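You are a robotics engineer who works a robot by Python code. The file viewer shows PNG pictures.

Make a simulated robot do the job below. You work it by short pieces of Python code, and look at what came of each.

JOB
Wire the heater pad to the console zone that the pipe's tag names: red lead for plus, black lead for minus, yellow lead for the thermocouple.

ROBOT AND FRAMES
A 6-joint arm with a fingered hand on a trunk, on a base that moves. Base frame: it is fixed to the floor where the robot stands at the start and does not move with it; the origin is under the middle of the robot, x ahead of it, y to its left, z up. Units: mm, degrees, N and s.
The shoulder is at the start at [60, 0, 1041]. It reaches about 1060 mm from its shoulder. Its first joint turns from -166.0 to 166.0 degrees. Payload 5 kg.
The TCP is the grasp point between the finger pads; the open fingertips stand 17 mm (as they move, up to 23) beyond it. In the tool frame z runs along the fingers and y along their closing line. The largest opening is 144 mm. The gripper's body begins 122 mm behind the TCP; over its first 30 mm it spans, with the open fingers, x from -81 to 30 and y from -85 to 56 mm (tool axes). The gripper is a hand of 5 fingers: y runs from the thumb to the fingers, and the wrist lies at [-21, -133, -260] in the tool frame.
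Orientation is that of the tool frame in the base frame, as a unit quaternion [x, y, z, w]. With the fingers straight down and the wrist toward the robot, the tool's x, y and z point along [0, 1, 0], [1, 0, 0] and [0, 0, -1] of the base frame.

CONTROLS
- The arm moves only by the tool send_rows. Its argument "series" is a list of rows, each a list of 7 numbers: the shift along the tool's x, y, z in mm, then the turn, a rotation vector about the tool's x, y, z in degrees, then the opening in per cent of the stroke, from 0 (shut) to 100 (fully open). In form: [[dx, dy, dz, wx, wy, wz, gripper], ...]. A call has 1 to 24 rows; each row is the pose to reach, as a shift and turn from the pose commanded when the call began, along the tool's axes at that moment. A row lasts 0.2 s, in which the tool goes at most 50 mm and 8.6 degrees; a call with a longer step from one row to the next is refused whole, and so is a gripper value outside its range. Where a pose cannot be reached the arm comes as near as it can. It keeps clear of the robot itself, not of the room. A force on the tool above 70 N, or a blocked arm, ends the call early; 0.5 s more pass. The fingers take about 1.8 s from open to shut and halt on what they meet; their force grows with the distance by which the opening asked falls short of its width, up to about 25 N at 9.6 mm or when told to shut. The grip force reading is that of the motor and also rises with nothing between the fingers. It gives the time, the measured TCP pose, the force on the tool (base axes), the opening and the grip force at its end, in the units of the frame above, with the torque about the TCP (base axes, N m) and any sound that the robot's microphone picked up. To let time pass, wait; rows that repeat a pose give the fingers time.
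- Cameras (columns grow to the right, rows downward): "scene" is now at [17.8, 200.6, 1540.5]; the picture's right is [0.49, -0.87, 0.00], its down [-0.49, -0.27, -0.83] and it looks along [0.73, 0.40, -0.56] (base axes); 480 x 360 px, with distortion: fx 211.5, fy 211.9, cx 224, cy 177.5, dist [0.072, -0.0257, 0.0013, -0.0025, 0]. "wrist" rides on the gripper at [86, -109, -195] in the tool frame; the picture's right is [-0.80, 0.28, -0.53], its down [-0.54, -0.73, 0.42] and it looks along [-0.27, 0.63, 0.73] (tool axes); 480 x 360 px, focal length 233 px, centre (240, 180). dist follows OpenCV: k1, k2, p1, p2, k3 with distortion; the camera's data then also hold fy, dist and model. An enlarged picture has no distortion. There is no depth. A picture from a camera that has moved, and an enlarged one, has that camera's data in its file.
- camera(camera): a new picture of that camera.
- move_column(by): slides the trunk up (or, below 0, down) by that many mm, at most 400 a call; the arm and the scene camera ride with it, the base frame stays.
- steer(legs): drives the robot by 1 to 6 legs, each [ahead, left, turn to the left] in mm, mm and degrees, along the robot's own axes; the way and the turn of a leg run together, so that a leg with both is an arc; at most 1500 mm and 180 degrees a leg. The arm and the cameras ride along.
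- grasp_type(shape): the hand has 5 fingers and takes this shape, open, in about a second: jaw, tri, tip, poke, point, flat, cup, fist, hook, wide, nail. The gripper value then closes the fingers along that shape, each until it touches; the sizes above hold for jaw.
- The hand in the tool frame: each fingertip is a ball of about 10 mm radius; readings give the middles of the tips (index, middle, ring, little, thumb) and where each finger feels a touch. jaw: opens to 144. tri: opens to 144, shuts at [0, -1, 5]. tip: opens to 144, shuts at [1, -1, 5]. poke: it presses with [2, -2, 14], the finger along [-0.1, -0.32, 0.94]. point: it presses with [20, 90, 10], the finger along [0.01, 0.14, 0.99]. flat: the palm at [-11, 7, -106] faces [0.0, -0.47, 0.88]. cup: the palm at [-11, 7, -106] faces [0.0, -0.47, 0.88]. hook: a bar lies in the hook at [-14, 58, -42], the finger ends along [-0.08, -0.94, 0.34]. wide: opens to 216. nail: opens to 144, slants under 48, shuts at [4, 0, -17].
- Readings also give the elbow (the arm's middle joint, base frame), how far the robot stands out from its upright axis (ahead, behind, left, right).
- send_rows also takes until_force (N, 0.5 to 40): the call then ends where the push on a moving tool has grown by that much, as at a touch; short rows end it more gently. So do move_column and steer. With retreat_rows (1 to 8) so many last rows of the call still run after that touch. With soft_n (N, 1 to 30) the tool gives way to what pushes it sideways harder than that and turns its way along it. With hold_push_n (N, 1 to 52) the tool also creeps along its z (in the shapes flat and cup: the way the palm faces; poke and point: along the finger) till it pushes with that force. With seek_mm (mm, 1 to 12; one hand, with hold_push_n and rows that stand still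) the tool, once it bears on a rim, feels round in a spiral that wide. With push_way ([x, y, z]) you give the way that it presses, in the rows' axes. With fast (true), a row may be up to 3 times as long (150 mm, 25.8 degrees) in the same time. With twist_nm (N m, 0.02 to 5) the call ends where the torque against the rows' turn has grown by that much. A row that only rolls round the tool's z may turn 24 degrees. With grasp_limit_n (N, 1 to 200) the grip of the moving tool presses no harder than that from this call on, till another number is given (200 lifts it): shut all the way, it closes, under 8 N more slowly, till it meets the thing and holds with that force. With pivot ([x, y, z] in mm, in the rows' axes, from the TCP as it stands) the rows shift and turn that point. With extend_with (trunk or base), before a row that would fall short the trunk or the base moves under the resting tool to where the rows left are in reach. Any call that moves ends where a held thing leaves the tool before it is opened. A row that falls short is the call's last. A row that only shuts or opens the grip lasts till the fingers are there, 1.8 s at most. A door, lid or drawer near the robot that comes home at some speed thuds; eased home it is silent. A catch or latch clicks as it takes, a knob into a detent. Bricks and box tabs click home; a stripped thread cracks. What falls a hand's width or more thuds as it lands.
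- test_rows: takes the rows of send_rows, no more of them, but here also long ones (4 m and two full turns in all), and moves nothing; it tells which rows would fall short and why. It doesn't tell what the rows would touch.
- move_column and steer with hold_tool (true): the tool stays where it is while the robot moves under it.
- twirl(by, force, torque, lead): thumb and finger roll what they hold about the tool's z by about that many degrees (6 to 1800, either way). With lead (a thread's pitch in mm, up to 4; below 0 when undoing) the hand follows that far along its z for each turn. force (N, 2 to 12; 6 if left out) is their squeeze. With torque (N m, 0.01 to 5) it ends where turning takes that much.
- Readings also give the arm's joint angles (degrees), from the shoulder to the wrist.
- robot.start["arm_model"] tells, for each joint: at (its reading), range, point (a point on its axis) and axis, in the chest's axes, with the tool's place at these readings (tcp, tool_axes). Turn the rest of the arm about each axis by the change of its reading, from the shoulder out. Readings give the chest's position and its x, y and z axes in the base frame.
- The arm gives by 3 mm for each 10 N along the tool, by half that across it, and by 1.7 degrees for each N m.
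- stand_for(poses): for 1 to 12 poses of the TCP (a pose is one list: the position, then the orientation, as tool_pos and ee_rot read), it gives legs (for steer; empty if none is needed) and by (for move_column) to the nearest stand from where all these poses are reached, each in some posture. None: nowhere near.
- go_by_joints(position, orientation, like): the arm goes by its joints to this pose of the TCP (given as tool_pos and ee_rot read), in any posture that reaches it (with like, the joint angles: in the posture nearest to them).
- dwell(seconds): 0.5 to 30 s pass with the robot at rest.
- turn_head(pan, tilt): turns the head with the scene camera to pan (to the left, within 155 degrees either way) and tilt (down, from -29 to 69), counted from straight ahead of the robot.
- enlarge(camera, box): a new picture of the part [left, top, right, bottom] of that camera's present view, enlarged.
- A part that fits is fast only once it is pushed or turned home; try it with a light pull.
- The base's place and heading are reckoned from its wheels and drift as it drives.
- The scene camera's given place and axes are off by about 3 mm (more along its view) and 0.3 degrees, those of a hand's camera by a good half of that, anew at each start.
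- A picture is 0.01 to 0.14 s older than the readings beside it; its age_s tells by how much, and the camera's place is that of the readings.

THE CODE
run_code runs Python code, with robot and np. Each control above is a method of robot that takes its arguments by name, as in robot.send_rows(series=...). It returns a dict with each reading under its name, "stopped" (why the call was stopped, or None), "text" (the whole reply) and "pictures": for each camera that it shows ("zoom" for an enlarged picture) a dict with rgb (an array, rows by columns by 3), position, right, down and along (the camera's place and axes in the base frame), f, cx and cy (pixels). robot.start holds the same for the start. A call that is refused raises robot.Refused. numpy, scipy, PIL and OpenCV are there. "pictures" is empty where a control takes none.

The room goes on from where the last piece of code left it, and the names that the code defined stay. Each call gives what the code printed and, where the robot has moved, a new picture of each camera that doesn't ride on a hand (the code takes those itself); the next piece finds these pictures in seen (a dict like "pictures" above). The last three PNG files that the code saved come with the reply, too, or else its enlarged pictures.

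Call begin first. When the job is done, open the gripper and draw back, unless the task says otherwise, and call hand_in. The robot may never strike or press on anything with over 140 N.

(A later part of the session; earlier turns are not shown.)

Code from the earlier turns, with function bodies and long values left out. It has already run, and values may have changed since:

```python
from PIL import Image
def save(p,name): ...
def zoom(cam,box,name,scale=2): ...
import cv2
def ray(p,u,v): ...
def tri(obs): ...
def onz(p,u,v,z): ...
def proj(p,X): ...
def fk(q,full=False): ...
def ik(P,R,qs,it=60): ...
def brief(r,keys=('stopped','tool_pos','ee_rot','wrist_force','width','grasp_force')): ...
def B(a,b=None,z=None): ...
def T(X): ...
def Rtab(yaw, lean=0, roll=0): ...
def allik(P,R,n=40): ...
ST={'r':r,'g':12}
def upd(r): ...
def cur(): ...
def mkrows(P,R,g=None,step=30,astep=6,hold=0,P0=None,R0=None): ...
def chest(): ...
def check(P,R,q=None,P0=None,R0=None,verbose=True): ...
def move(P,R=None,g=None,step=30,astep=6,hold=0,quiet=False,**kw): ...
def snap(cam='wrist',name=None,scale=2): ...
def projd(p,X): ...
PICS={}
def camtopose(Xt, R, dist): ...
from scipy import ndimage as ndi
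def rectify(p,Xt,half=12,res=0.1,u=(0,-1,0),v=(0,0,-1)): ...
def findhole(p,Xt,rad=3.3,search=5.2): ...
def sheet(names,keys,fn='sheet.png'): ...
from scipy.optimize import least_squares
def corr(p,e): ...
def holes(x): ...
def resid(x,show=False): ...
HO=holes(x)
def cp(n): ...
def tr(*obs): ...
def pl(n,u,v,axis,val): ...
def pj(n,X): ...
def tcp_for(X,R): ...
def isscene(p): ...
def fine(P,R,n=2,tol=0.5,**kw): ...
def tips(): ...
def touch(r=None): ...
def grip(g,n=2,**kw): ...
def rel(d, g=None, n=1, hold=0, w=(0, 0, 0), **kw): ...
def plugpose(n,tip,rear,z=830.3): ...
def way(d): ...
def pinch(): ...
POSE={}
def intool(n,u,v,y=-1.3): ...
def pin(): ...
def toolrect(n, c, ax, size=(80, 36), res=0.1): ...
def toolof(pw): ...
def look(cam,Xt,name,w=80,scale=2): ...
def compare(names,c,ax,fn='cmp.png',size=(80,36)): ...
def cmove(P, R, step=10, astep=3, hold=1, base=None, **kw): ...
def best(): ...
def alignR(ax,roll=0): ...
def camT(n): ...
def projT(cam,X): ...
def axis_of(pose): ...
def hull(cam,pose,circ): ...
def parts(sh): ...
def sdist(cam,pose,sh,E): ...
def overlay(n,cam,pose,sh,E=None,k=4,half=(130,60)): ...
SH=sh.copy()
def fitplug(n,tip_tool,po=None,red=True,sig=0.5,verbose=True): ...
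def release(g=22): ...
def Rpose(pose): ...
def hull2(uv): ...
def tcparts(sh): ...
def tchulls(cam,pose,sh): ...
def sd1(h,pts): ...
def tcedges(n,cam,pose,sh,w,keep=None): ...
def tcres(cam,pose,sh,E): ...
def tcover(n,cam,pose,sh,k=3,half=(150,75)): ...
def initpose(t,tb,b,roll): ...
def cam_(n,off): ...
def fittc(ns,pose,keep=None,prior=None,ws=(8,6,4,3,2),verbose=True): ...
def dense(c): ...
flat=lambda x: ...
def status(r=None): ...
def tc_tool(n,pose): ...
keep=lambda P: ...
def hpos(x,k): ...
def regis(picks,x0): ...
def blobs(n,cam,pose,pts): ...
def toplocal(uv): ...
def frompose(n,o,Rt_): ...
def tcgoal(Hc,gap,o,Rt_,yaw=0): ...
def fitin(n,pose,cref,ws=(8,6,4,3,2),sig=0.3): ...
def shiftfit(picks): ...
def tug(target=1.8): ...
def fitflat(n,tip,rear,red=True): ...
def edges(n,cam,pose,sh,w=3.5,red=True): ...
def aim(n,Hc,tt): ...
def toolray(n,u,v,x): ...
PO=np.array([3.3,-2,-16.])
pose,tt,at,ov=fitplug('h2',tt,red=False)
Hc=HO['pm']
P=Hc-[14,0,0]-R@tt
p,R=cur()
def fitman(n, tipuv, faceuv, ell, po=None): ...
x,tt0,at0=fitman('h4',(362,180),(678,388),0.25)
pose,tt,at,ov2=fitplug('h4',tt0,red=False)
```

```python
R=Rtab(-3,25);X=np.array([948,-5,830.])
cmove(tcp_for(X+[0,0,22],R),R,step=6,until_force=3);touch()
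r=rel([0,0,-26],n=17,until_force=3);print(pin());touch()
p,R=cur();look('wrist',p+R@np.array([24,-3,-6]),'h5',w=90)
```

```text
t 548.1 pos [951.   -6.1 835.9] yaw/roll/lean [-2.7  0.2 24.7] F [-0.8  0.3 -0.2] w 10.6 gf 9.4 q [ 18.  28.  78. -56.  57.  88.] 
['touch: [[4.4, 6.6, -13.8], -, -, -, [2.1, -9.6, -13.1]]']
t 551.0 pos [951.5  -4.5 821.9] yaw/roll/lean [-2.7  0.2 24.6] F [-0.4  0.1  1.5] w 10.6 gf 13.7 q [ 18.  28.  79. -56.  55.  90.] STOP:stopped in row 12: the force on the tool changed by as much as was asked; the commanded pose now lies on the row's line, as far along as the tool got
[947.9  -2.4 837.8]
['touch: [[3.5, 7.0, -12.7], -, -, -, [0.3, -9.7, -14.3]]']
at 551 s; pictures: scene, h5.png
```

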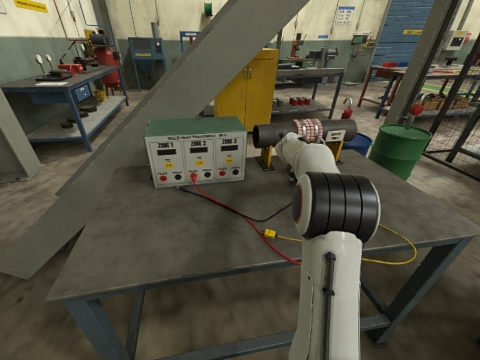

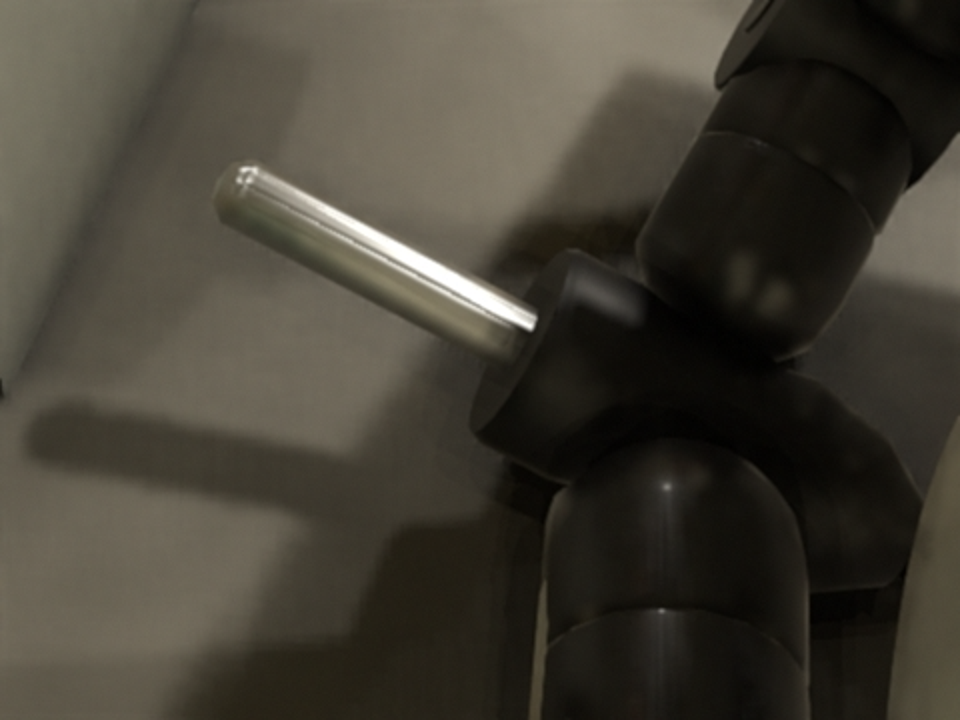

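```python
grip(0,3,grasp_limit_n=3)
r=rel([0,0,-5],n=5,until_force=3);print(pin());touch()
release(17)
r=rel([0,0,-8],n=8,until_force=2.5);print(pin());touch()
p,R=cur();look('wrist',p+R@np.array([24,-3,-6]),'h6',w=90)
```

```text
t 552.0 pos [951.6  -4.7 822.1] yaw/roll/lean [-2.7  0.2 24.6] F [ 0.1 -0.   1.7] w 11.0 gf 3.3 q [ 18.  28.  79. -56.  55.  90.] 
[3.5, 14.1, -16.1] [3.0, -18.9, -18.4]
['touch: [[2.9, 6.7, -13.8], -, -, -, [2.4, -9.9, -16.1]]']
t 553.5 pos [950.9  -4.5 819.8] yaw/roll/lean [-2.7  0.2 24.6] F [ 0.8  0.1 -0.6] w 11.6 gf 3.0 q [ 19.  28.  79. -56.  55.  90.] STOP:stopped in row 5: the force on the tool changed by as much as was asked; the commanded pose now lies on the row's line, as far along as the tool got
[947.4  -2.4 835.7]
['touch: [[4.2, 5.7, -14.0], -, -, -, [2.1, -11.1, -15.7]]']
t 556.6 pos [951.1  -4.6 820.3] yaw/roll/lean [-2.7  0.3 24.7] F [-0.2 -0.2  0.4] w 22.6 gf 0.7 q [ 19.  28.  79. -56.  55.  90.] 
['touch: [[5.5, 14.6, -8.5], -, -, -, [-3.3, -16.4, -16.5]]']
t 558.9 pos [951.1  -5.9 814.9] yaw/roll/lean [-2.7  0.3 24.7] F [0.7 0.1 0.4] w 22.6 gf 0.4 q [ 19.  29.  79. -56.  54.  91.] STOP:stopped in row 8: the force on the tool changed by as much as was asked; the commanded pose now lies on the row's line, as far along as the tool got
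[947.5  -3.9 830.8]
['touch: [[7.8, 13.3, -14.1], -, -, -, [-0.6, -14.4, -16.8]]']
at 559 s; pictures: scene, h6.png
```

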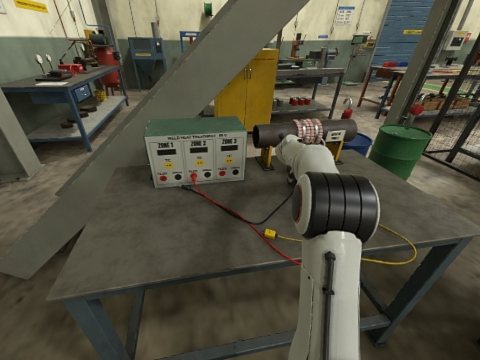

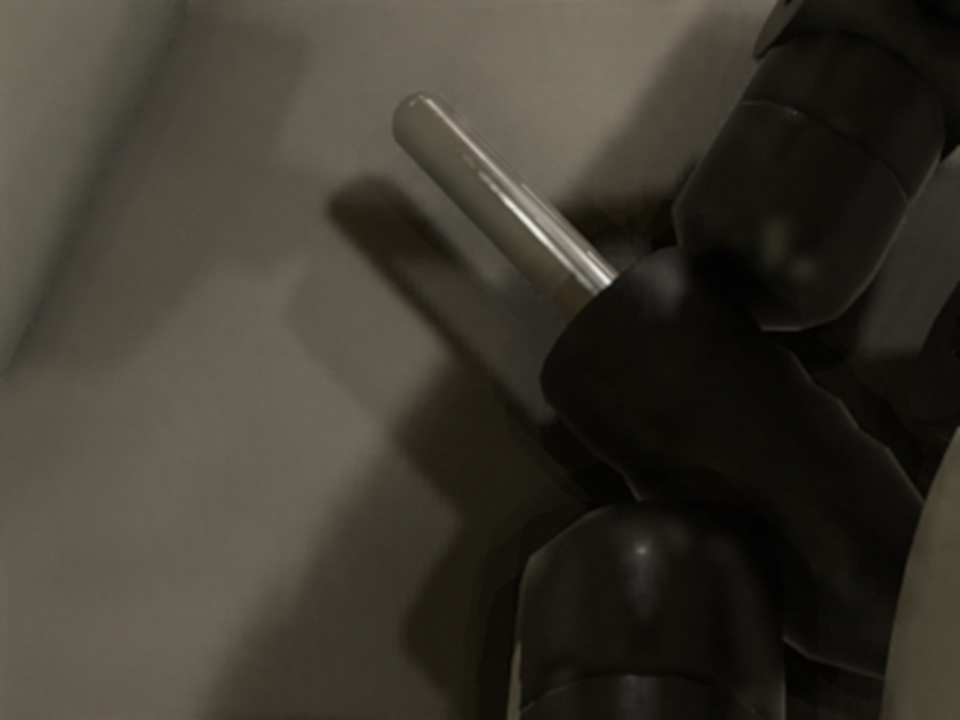

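```python
tp=pl('h6',405,108,2,830);fc=pl('h6',612,312,2,830);print(tp,fc,np.linalg.norm(tp-fc),np.degrees(np.arctan2(*(tp-fc)[1::-1])))
pose=np.r_[tp,np.degrees(np.arctan2(*(tp-fc)[1::-1])),0]
Image.fromarray(overlay('h6',camT('h6'),pose,SH,k=2,half=(220,130))).save('o.png')
print(tp-47.5*axis_of(pose),pin())
look('scene',[850,100,830],'s1',w=100);snap('wrist','w.png')
```

```text
[983.8 -27.  830. ] [959.1 -12.2 830. ] 28.826775426287377 -31.04634091654656
[943.1  -2.6 830. ] [947.5  -3.9 830.8]
at 559 s; pictures: o.png, s1.png, w.png
```

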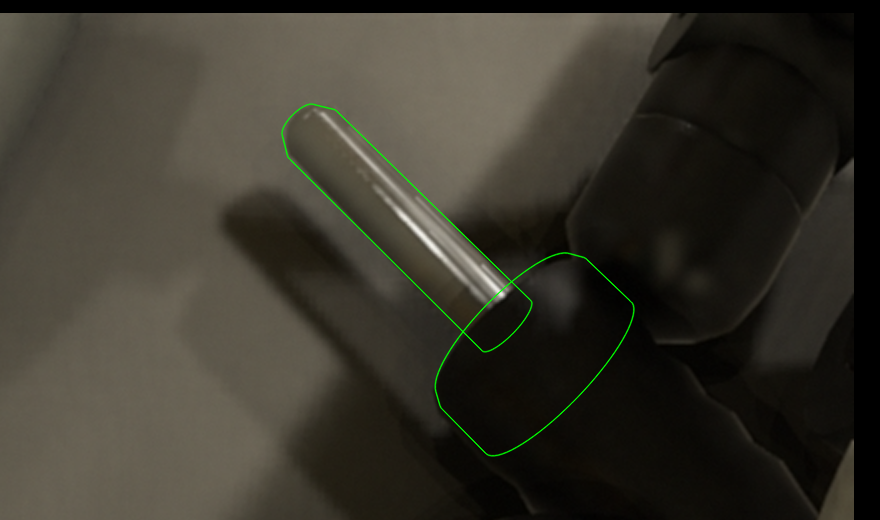

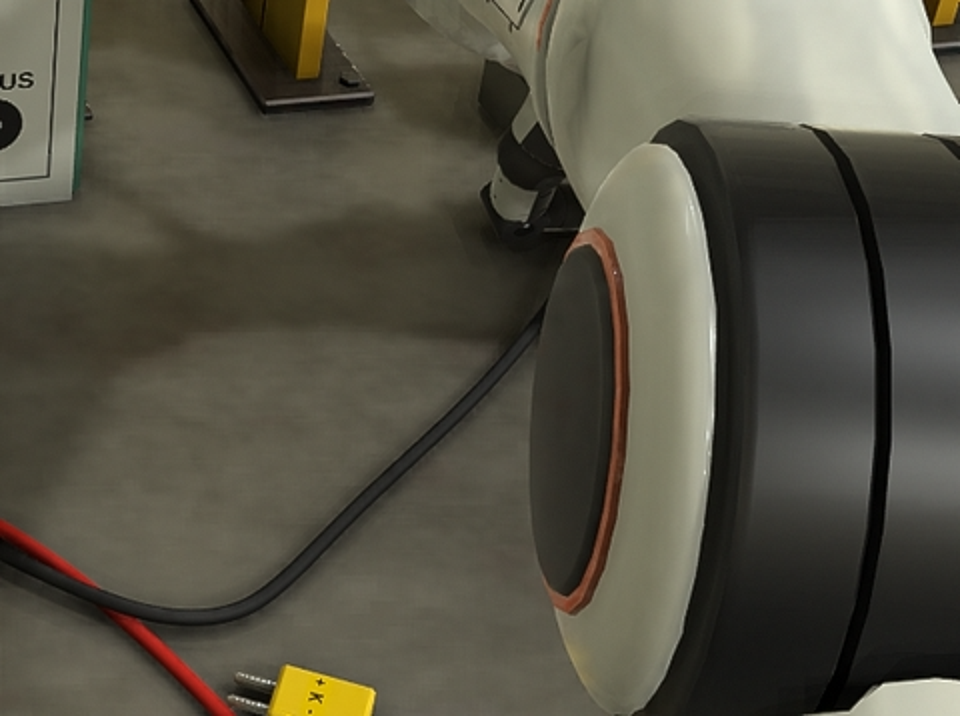

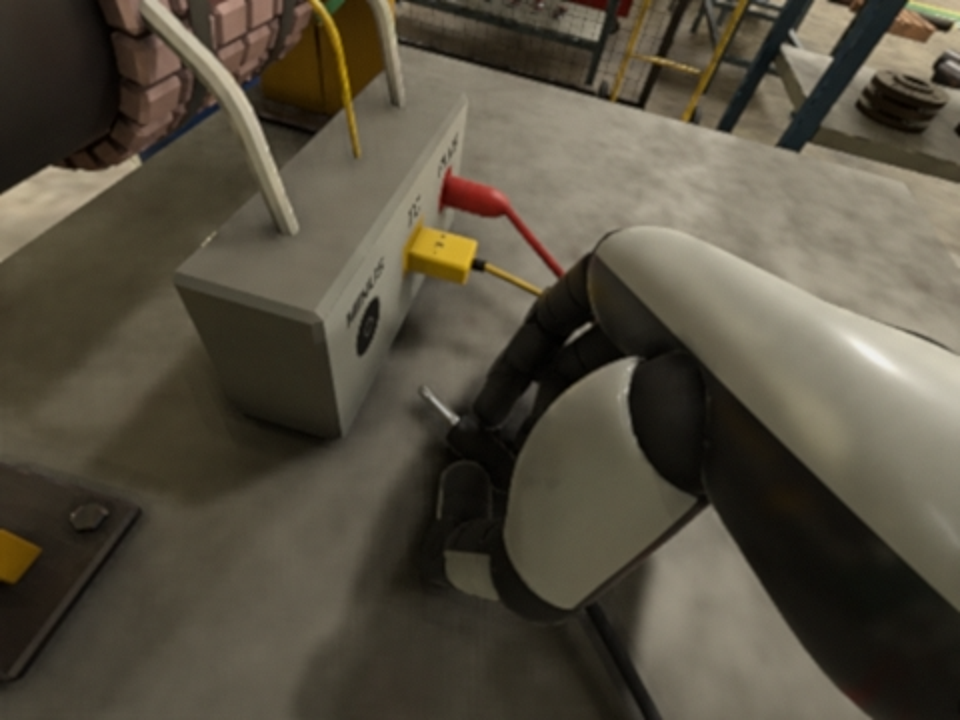

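```python
PO=np.array([3.3,-1,-16.])
R=Rtab(-28,19);X=np.array([943.1,-2.6,833.]);check(tcp_for(X,R),R)
ST['g']=20
cmove(tcp_for(X,R),R,step=3,astep=3,until_force=3);touch()
p,R=cur();look('wrist',p+R@np.array([24,-3,-6]),'h7',w=90)
p,R=POSE['h7'];print(p+R@PO,pin(),pj('h7',tp),pj('h7',fc))
```

```text
path ok True end q [ 13.9  42.6  55.3 -69.3  93.   90.3] max step 2.1
t 561.3 pos [945.9  -4.4 815.7] yaw/roll/lean [-28.    0.   19.4] F [ 0.3  0.1 -0.5] w 29.5 gf 0.1 q [ 14.  42.  56. -69.  92.  91.] 
[]
[944.4  -4.2 832.3] [944.4  -2.5 831.9] [239.4 198.3] [532.  330.5]
at 561 s; pictures: scene, h7.png
```

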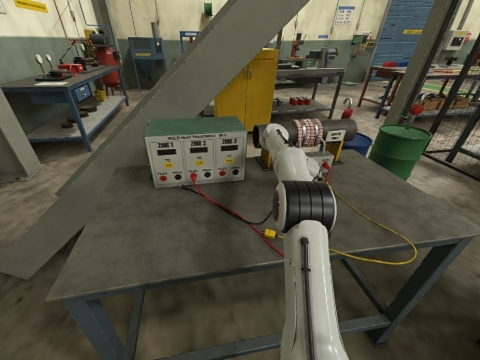

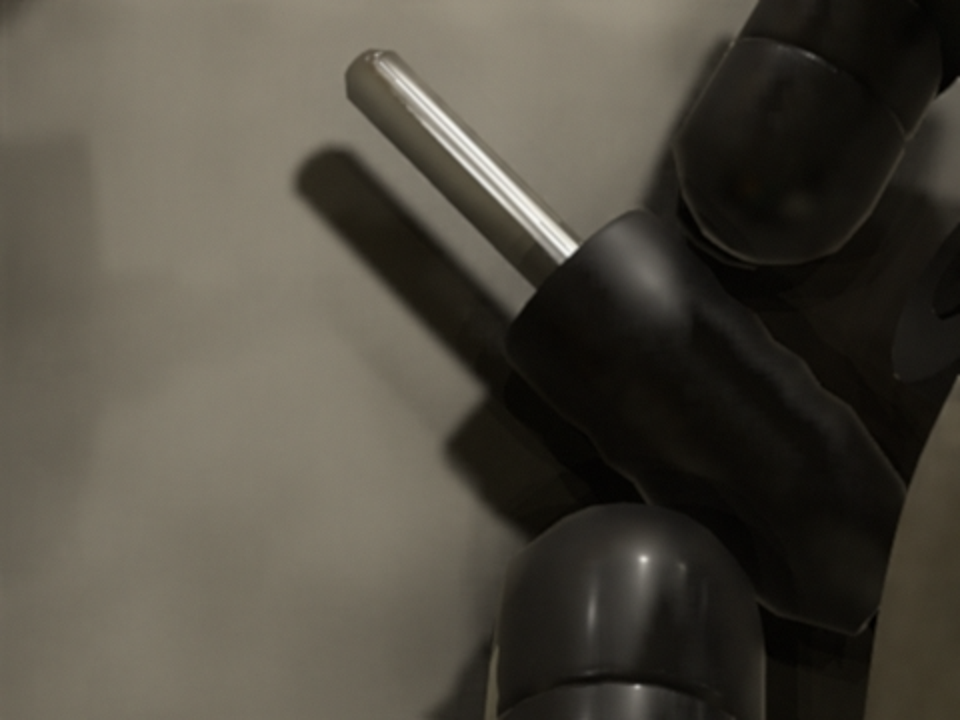

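```python
def flat2(n,tipuv,faceuv):
    tp=pl(n,*tipuv,2,830);fc=pl(n,*faceuv,2,830);yw=np.degrees(np.arctan2(*(tp-fc)[1::-1]))
    pose=np.r_[tp,yw,0];print('tip',tp,'len',np.linalg.norm(tp-fc).round(1),'yaw',round(yw,1),'pinch',tp-47.5*axis_of(pose))
    Image.fromarray(overlay(n,camT(n),pose,SH,k=2,half=(220,130))).save('o.png');return pose
pose=flat2('h7',(360,62),(574,280))
X=pose[:3]-47.5*axis_of(pose)+[0,0,3];R=Rtab(pose[3]+3,21);check(tcp_for(X,R),R)
print('camera at',tcp_for(X,R)+R@np.array([86,-109,-195.]))
```

```text
tip [971.4 -41.  830. ] len 29.5 yaw -54.9 pinch [944.1  -2.2 830. ]
path ok False end q [ 12.2  72.    3.7 -98.  141.3  68.8] max step 9.0
camera at [1037.1   54.2 1029.7]
at 561 s; pictures: o.png
```

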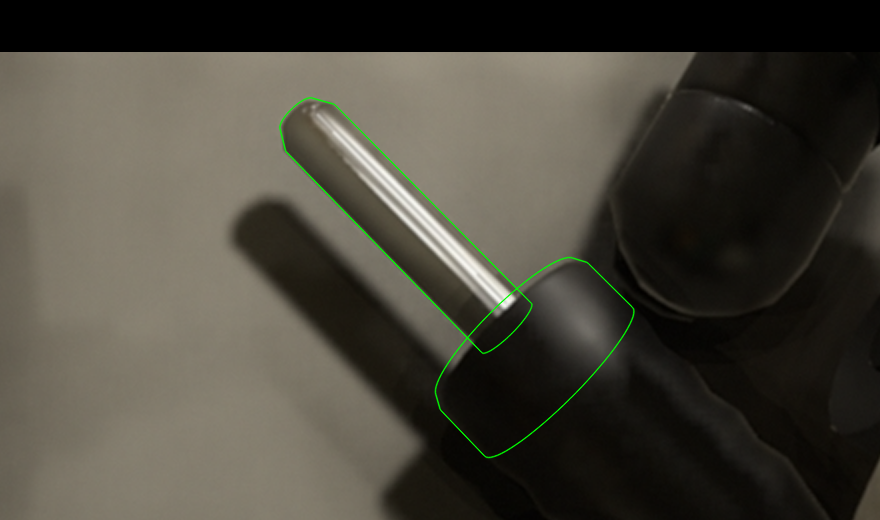

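```python
R=Rtab(-30,21);X=np.array([943.5,-2.2,833.]);check(tcp_for(X,R),R)
cmove(tcp_for(X,R),R,step=3,astep=3,until_force=3)
r=rel([0,0,-6],n=6,until_force=2.5);print(pin());touch()
grip(0,3,grasp_limit_n=5,hold_push_n=3,push_way=way([0,0,-1]))
p,R=cur();look('wrist',p+R@np.array([24,-3,-6]),'h8',w=90)
```

```text
path ok True end q [ 13.3  42.   56.7 -70.1  92.6  94.3] max step 0.3
t 561.9 pos [944.5  -3.  818.7] yaw/roll/lean [-30.1  -0.1  21.1] F [ 0.   0.6 -0.4] w 29.5 gf 0.1 q [ 13.  42.  57. -70.  92.  94.] 
t 563.7 pos [945.4  -3.2 814.6] yaw/roll/lean [-29.8  -0.   20.8] F [ 1.  -0.5  1.5] w 29.8 gf 0.1 q [ 14.  42.  57. -70.  92.  95.] STOP:stopped in row 6: the force on the tool changed by as much as was asked; the commanded pose now lies on the row's line, as far along as the tool got
[943.6  -1.  830.7]
['touch: [[-2.9, 17.4, -7.1], -, -, -, [-2.4, -17.0, -7.1]]']
t 565.9 pos [945.5  -2.9 814.1] yaw/roll/lean [-30.   -0.1  21. ] F [-0.7  0.3  3.7] w 14.4 gf 4.8 q [ 13.  42.  57. -70.  92.  95.] 
[4.4, 16.6, -16.0] [3.6, -20.7, -18.4]
['touch: [[4.8, 9.1, -13.5], -, -, -, [0.1, -11.4, -14.4]]']
at 566 s; pictures: scene, h8.png
```

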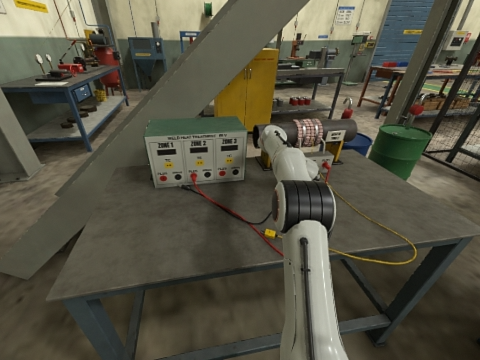

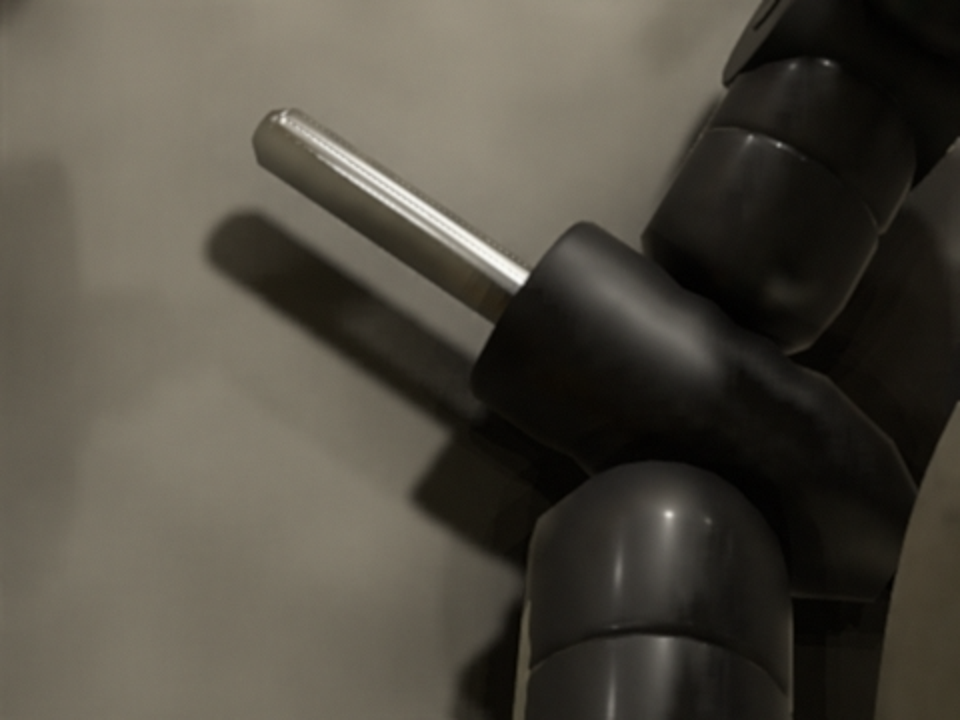

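```python
pose=flat2('h8',(262,127),(530,312))
grip(0,2,grasp_limit_n=11)
grip(0,2,grasp_limit_n=20)
p,R=cur();look('wrist',p+R@np.array([24,-3,-6]),'h9',w=90)
```

```text
tip [979.1 -33.4 830. ] len 30.2 yaw -45.4 pinch [945.7   0.4 830. ]
t 566.7 pos [945.1  -2.8 813.6] yaw/roll/lean [-29.9  -0.1  21. ] F [-0.1  0.5  2.5] w 13.4 gf 11.1 q [ 13.  42.  57. -70.  92.  95.] 
[4.6, 13.9, -15.7] [2.9, -19.0, -19.1]
['touch: [[6.0, 7.4, -15.1], -, -, -, [0.2, -11.5, -16.8]]']
t 567.2 pos [945.2  -2.7 813.7] yaw/roll/lean [-29.9  -0.1  21. ] F [0.7 0.4 2.7] w 12.8 gf 20.0 q [ 13.  42.  57. -70.  92.  95.] 
[4.6, 13.9, -15.7] [2.6, -18.1, -19.6]
['touch: [[5.8, 9.6, -15.9], -, -, -, [0.8, -12.5, -17.4]]']
at 567 s; pictures: scene, o.png, h9.png
```

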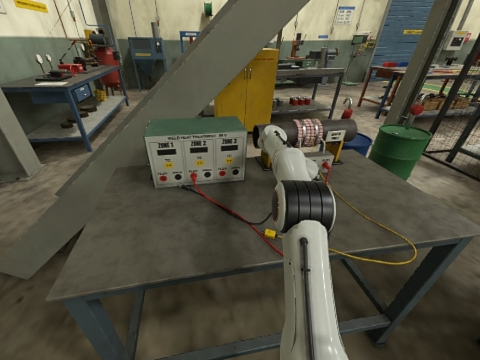

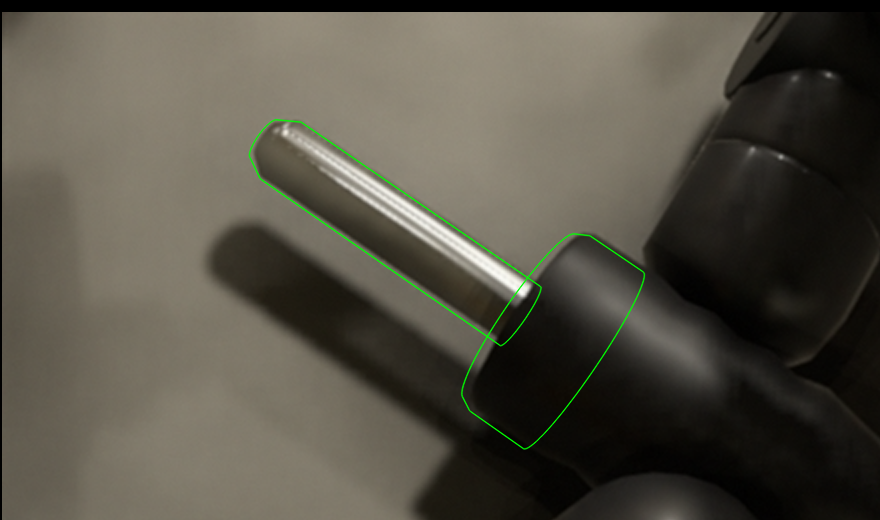

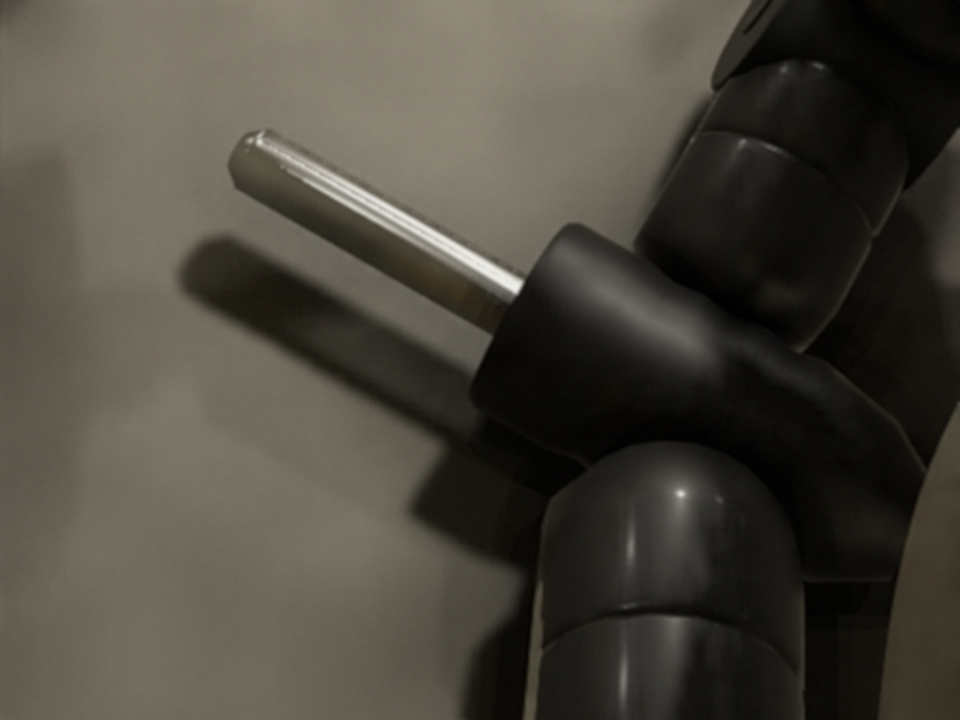

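```python
PO=np.array([3.3,-2,-16.])
pose=flat2('h9',(237,152),(526,322))
p,R=POSE['h9'];tt=R.T@(pose[:3]-p);at=R.T@axis_of(pose);print(tt,at)
rel([-3,0,12],n=2)
R=alignR(at,0);P=Hc-[14,0,0]-R@tt;check(P,R)
cmove(P,R,step=6,astep=4.5);touch()
p,R=cur();look('wrist',p+R@np.array([36,0,-2]),'h10',w=90)
p,R=POSE['h10'];print(pj('h10',p+R@tt),pj('h10',p+R@(tt-28.9*at)),pj('h10',Hc))
```

```text
tip [981.7 -30.4 830. ] len 30.6 yaw -40.7 pinch [945.7   0.5 830. ]
[48.6  6.1  0.6] [0.9 0.2 0.3]
t 568.1 pos [941.3  -1.7 823.4] yaw/roll/lean [-29.8   0.   20.9] F [ 1.2  0.1 -0.2] w 12.0 gf 8.7 q [ 13.  41.  57. -70.  93.  94.] 
path ok True end q [ 23.6  28.4  73.9 -42.6  51.2  64.2] max step 2.9
t 570.7 pos [949.4 -29.3 849.9] yaw/roll/lean [10.7 -0.3 20.6] F [-0.7  0.   0. ] w 11.8 gf 9.1 q [ 24.  28.  74. -43.  51.  64.] 
['touch: [[5.7, 8.4, -15.9], -, -, -, [2.2, -11.1, -18.0]]']
[354.2 215.7] [627.  376.2] [228.7 147.1]
at 571 s; pictures: scene, o.png, h10.png
```

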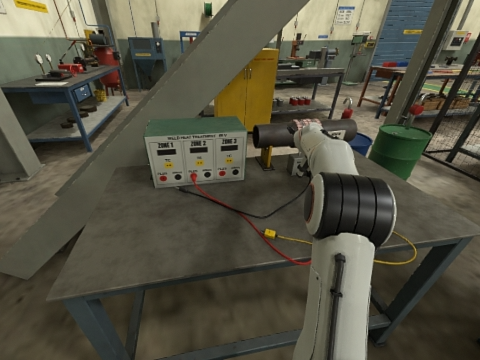

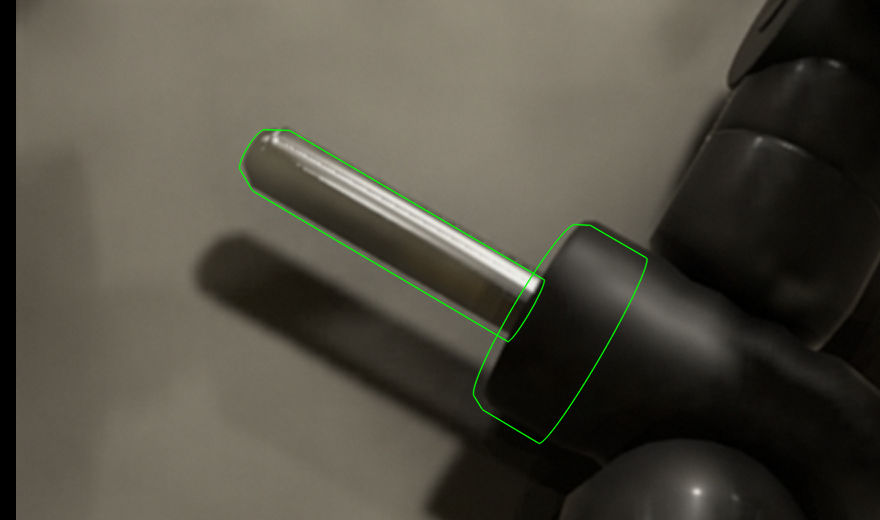

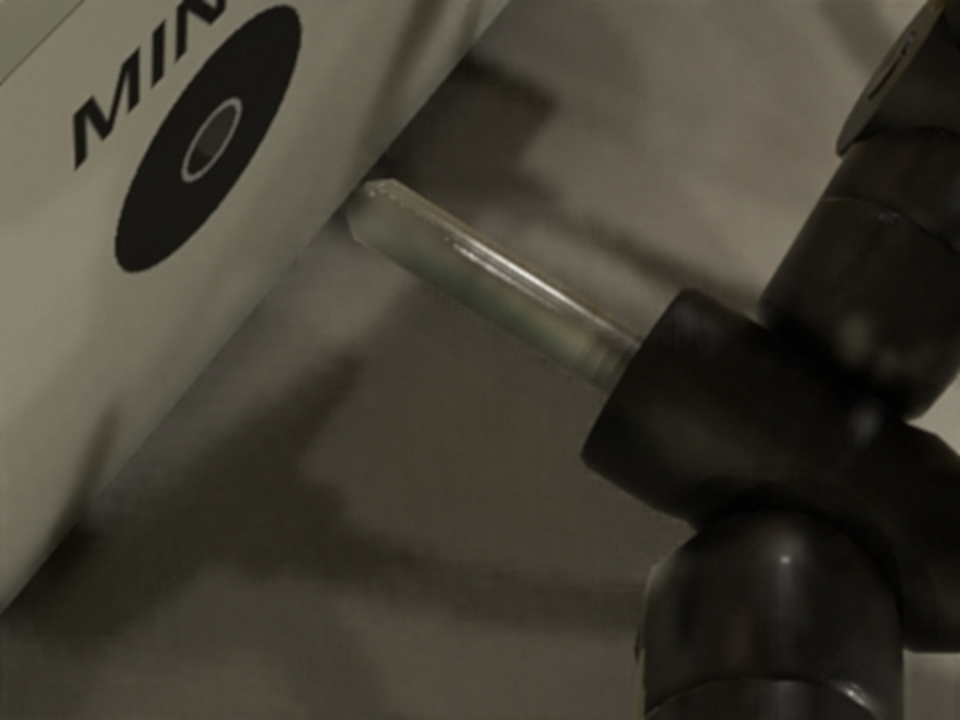

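```python
def edgesk(n,cam,pose,w):
    img=cv2.GaussianBlur(PICS[n]['rgb'].astype('f4'),(0,0),0.6);out=[]
    for k,(circ,smax) in enumerate(parts(SH)):
        uv,S,d,l,nrm=hull(cam,pose,circ);cum=np.r_[0,np.cumsum(l)];ts=np.arange(0,cum[-1],1.0)
        j=np.searchsorted(cum,ts,'right')-1;f=(ts-cum[j])/l[j];pts=uv[j]+d[j]*f[:,None];s=S[j]+(np.roll(S,-1)[j]-S[j])*f
        m=s<smax
        if k==1:
            h0=hull(cam,pose,parts(SH)[0][0]);m&=sd1((h0[0],None,h0[2],h0[3],h0[4]),pts)>3
        pts=pts[m];nn=nrm[j][m];g=np.arange(-w-1,w+1.01,0.125)
        Q=pts[:,None]+nn[:,None]*g[None,:,None]-0.5
        pr=np.stack([ndi.map_coordinates(img[...,c],[Q[...,1],Q[...,0]],order=3,mode='nearest') for c in range(3)],-1)
        gr=np.linalg.norm(ndi.gaussian_filter1d(pr,3,axis=1,order=1),axis=2)*8;res=[]
        for a in range(len(pts)):
            v=gr[a];pk=[i for i in range(8,len(g)-8) if v[i]>=v[i-1] and v[i]>v[i+1] and v[i]>4]
            if pk: res.append(pts[a]+nn[a]*g[pk[-1]])
        out.append(np.array(res).reshape(-1,2))
    return out
def fitk(n,pose,po=None,ws=(5,4,3,2.5,2),lenw=0):
    po=PO if po is None else po
    p,R=POSE[n];cam=camT(n);pc=p+R@po;rayd=(pc-cam[0])/np.linalg.norm(pc-cam[0])
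    for w in ws:
        E=edgesk(n,cam,pose,w)
        def f(x):
            e=axis_of(x);d=pc-x[:3];d=d-e*(d@e);r=sdist(cam,x,SH,E)
            return np.r_[np.sign(r)*np.sqrt(np.log1p((r/0.5)**2)),(d@rayd)*30]
        s=least_squares(f,pose);pose=s.x
    e=axis_of(pose);d=pc-pose[:3];tt=R.T@(pose[:3]-p);at=R.T@e;r=sdist(cam,pose,SH,E)
    print(n,'tip',pose[:3],'yaw,pitch',pose[3:],'| tool tip',tt,'yaw %.1f pitch %.1f'%(np.degrees(np.arcsin(at[1])),np.degrees(np.arctan2(at[2],at[0]))),'len %.1f off'%(-d@e),R.T@(d-e*(d@e)),'mad %.2f'%np.median(np.abs(r)),[len(x) for x in E])
    ov=overlay(n,cam,pose,SH,k=3,half=(150,90));Image.fromarray((255*(ov/255.)**0.7).astype('u1')).save('o.png')
    return pose,tt,at
x,tt0,at0=fitman('h10',(356,200),(634,373),-0.03)
pose,tt,at=fitk('h10',x)
aim('h10',Hc,tt)
print(pl('h10',212,140,2,864.3),pl('h10',212,140,0,1010.2))
```

```text
man [996.3 -28.  868.9   1.6   5.8] tool [49.7  5.1 -3.6] yaw 9.0 pitch 14.7 [ 1.1  0.7 -1.1 -0.7  1.  -0.4]
h10 tip [996.6 -28.9 867.6] yaw,pitch [0.8 4.2] | tool tip [49.3  6.1 -2.4] yaw 9.9 pitch 16.3 len 48.7 off [ 0.   0.3 -0.2] mad 0.25 [257, 106]
tip [996.5 -28.9 867.6] tool_pos tip [995.1 -26.8 869.5] ray [ 2.5 -4.7 -8.5]
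hole [1010.2  -25.9  868.8]
[1011.9  -28.3  864.3] [1010.2  -25.8  868.9]
at 571 s; pictures: o.png, hole.png
```

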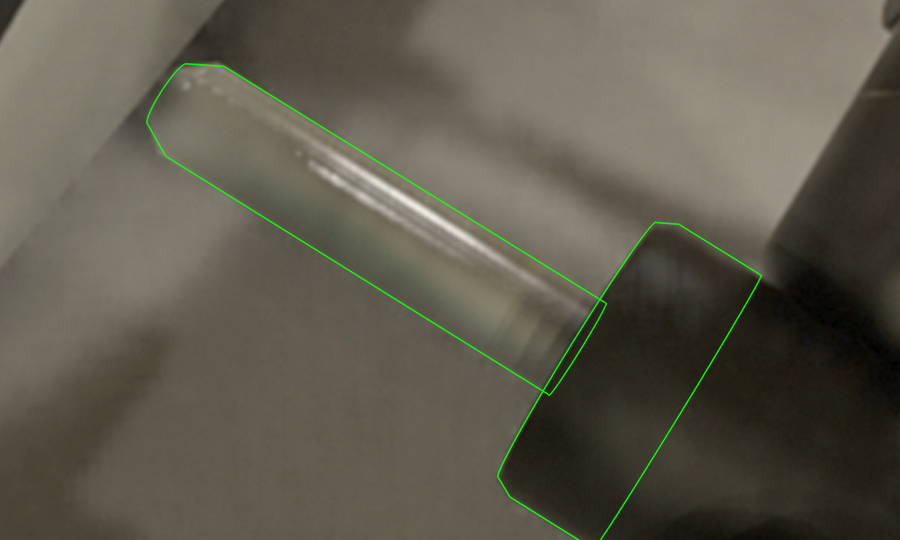

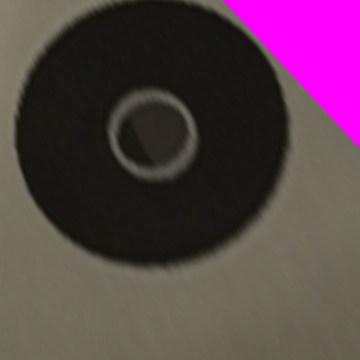

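```python
print(pl('h4',149,213,2,864.3))
Hc=np.array([1011.8,-28.4,864.3])
R=Rtab(9,18.5);P=Hc-[4.5,0,0]-R@(tt+[0,0.3,0.4])
cmove(P,R,step=4,astep=2,until_force=3);touch()
p,R=cur();look('wrist',p+R@np.array([38,2,-4]),'h11',w=80)
p,R=POSE['h11'];e=R@at;pose,tt,at=fitk('h11',np.r_[p+R@tt,np.degrees(np.arctan2(e[1],e[0])),np.degrees(np.arcsin(e[2]))])
print(pj('h11',Hc))
compare(['h11'],tt-20*at,at,size=(80,30))
```

```text
[1010.5  -28.9  864.3]
t 576.1 pos [958.9 -27.3 848.3] yaw/roll/lean [ 9.2  0.3 19.1] F [-0.3 -0.1 -0.8] w 11.8 gf 8.8 q [ 22.  31.  69. -45.  57.  63.] 
['touch: [[5.0, 8.2, -16.2], -, -, -, [3.1, -11.0, -16.2]]']
h11 tip [1005.   -23.1  870.4] yaw,pitch [3.3 8.7] | tool tip [50.5  2.7 -7.4] yaw 5.8 pitch 10.1 len 48.2 off [ 0.   0.2 -0.1] mad 0.37 [92, 91]
[296.9 186.6]
at 577 s; pictures: scene, h11.png, o.png, cmp.png
```

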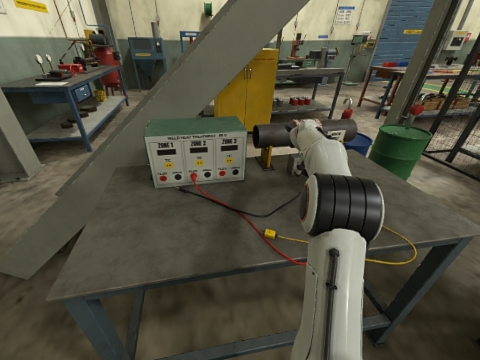

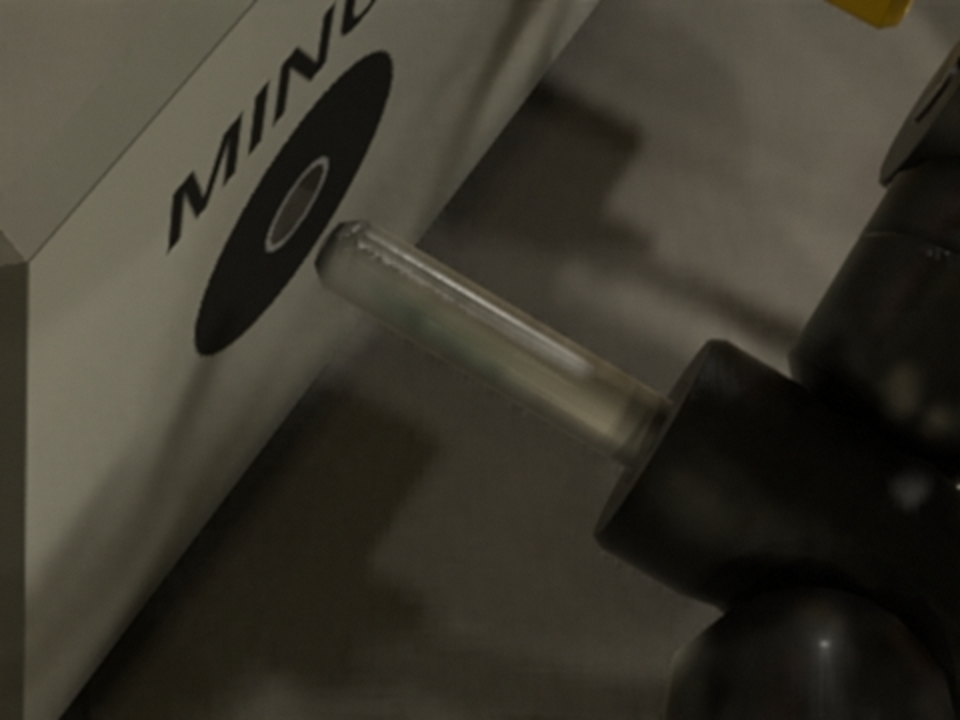

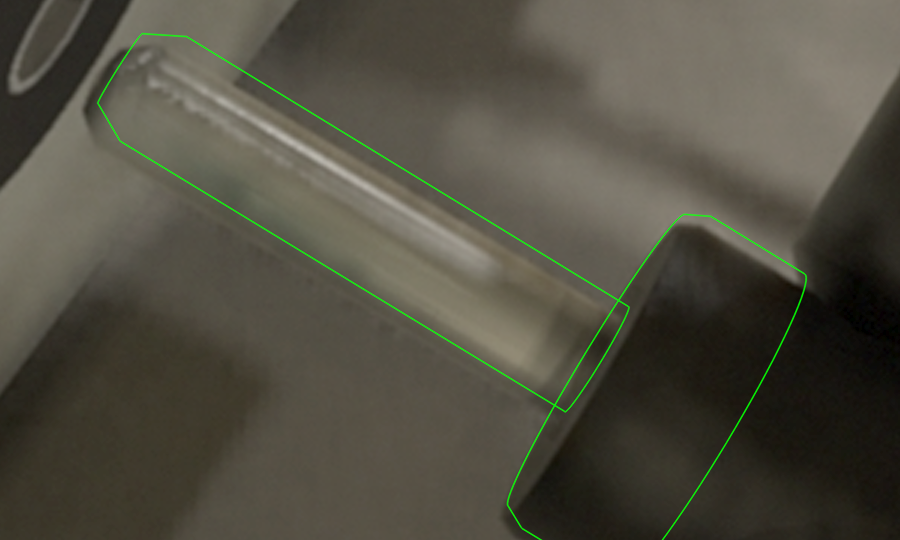

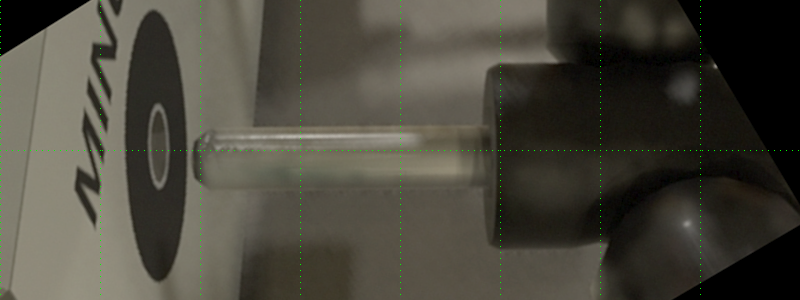

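```python
x,tt0,at0=fitman('h11',(329,243),(659,440),0.06)
pose,tt,at=fitk('h11',x,ws=(2.5,2,2))
print(pl('h11',297,204,2,864.3),cur()[0]-POSE['h11'][0])
```

```text
man [1004.9  -22.   870.6    4.     8.9] tool [50.6  1.5 -7.6] yaw 5.1 pitch 10.0 [ 4.6  2.9 -4.9 -2.9  2.7 -1.9]
h11 tip [1005.1  -22.4  869.8] yaw,pitch [3.6 8.4] | tool tip [50.5  2.  -6.8] yaw 5.5 pitch 10.5 len 48.3 off [ 0.   0.7 -0.4] mad 0.13 [255, 127]
[1010.9  -27.   864.3] [-0.9  0.3  1.4]
at 577 s; pictures: o.png
```

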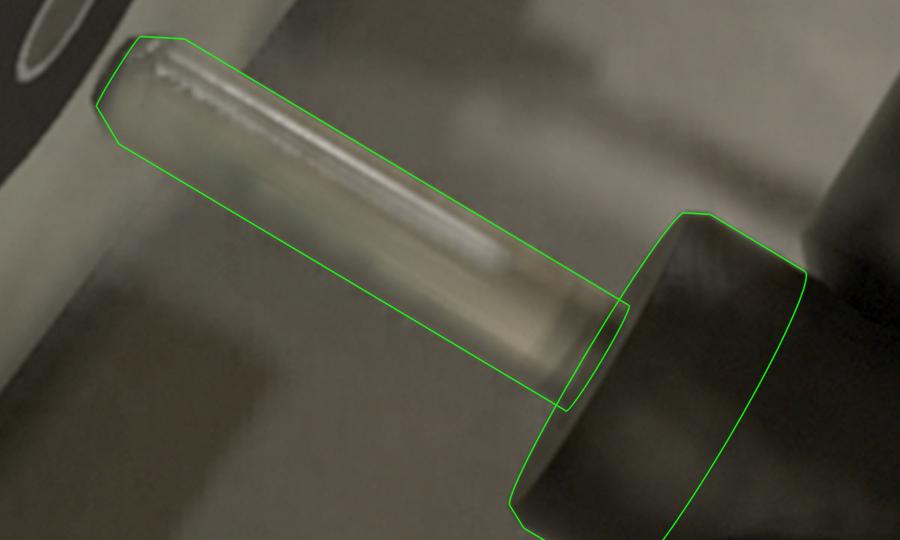

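```python
Hc=np.array([1011,-27.5,864.3])
x_=np.array([51.0,1.2,-8.5]);a_=(x_-PO)/np.linalg.norm(x_-PO)
R=alignR(a_,0);P=Hc-[4,0,0]-R@x_
cmove(P,R,step=4,astep=3,base=POSE['h11']);touch()
p,R=cur();look('wrist',p+R@np.array([38,2,-8]),'h12',w=80)
p,R=POSE['h12'];print(pj('h12',p+R@x_),pj('h12',p+R@(x_-28.9*a_)),pj('h12',Hc))
```

```text
t 581.7 pos [958.8 -30.  850.2] yaw/roll/lean [ 3.9 -0.1  8.9] F [0.7 0.1 0.6] w 11.6 gf 8.9 q [ 20.  41.  52. -56.  79.  55.] 
['touch: [[5.3, 8.1, -16.3], -, -, -, [3.1, -9.6, -16.9]]']
[332.4 278. ] [655.4 466. ] [268.5 256.2]
at 582 s; pictures: scene, h12.png
```

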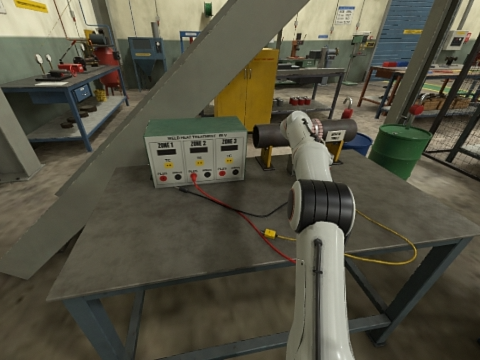

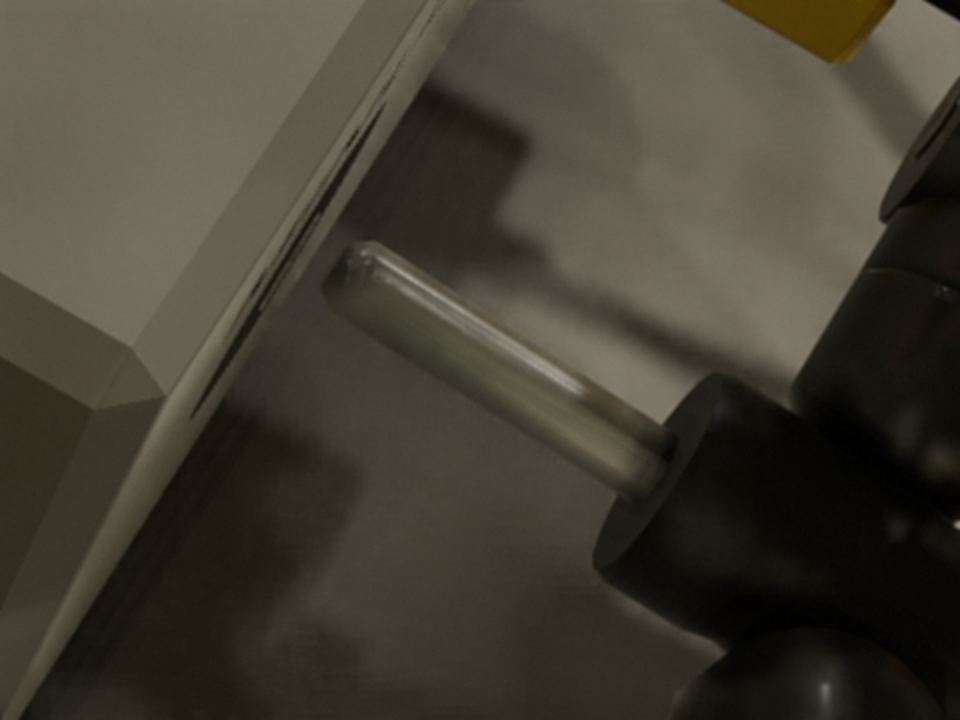

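```python
x,tt0,at0=fitman('h12',(335,265),(656,468),0.19)
pose,tt,at=fitk('h12',x,ws=(3,2.5,2,2))
A=pl('h12',193,417,2,864.3);B_=pl('h12',386,103,2,864.3);print(A,B_,(A+B_)/2)
p,R=POSE['h12'];cam=camT('h12');print('cam',cam[0],cur()[0]-p)
for s in (0,):
    th=np.linspace(0,2*np.pi,60);uv=np.array([pj('h12',Hc+[0.7,13.5*np.cos(t),13.5*np.sin(t)]) for t in th]);print(uv[uv[:,1].argmax()],uv[uv[:,1].argmin()])
```

```text
man [1006.2  -27.4  868.3    0.5    4.9] tool [ 51.8   0.  -12.3] yaw 3.3 pitch 4.0 [ 1.6  1.1 -1.7 -1.1  0.2 -0.7]
h12 tip [1006.3  -29.7  864.6] yaw,pitch [-2.3  0.8] | tool tip [51.3  2.2 -8.7] yaw 6.0 pitch 8.1 len 48.7 off [-0.   0.8 -0.5] mad 0.37 [322, 129]
[1009.3  -12.8  864.3] [1009.8  -45.1  864.3] [1009.5  -28.9  864.3]
cam [1002.7   82.  1054. ] [1.9 0.7 2.1]
[165.5 405.9] [353.4  99.9]
at 582 s; pictures: o.png
```

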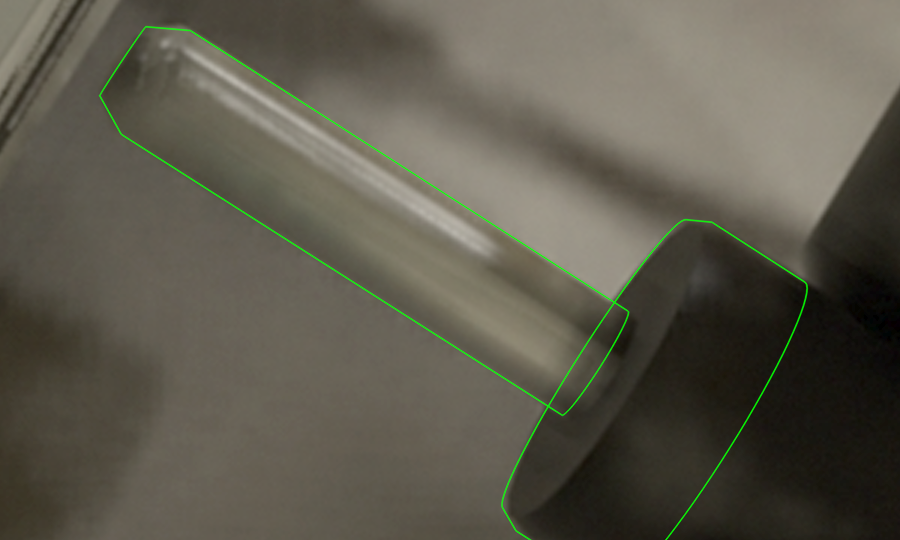

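```python
x_=np.array([52,-0.5,-14.0]);R=Rtab(3,7);Hc=np.array([1010,-28.7,864.3])
P=Hc-[4,0,0]-R@x_
cmove(P,R,step=4,astep=3,hold=10,base=POSE['h12']);touch()
p,R=cur();look('wrist',p+R@np.array([38,0,-12]),'h13',w=80)
p,R=POSE['h13'];print(pj('h13',p+R@x_),pj('h13',Hc))
im=PICS['h13']['rgb'];Image.fromarray((255*(im/255.)**0.6).astype('u1')).resize((960,720),Image.BICUBIC).save('h13.png')
```

```text
t 588.2 pos [956.8 -31.2 844.7] yaw/roll/lean [2.7 0.1 6.9] F [-0.3  0.4 -0.3] w 11.2 gf 9.1 q [ 20.  43.  48. -57.  83.  53.] 
['touch: [[4.7, 7.6, -16.5], -, -, -, [2.6, -11.3, -16.1]]']
[316.2 238.3] [276.  225.9]
at 589 s; pictures: scene, h13.png
```

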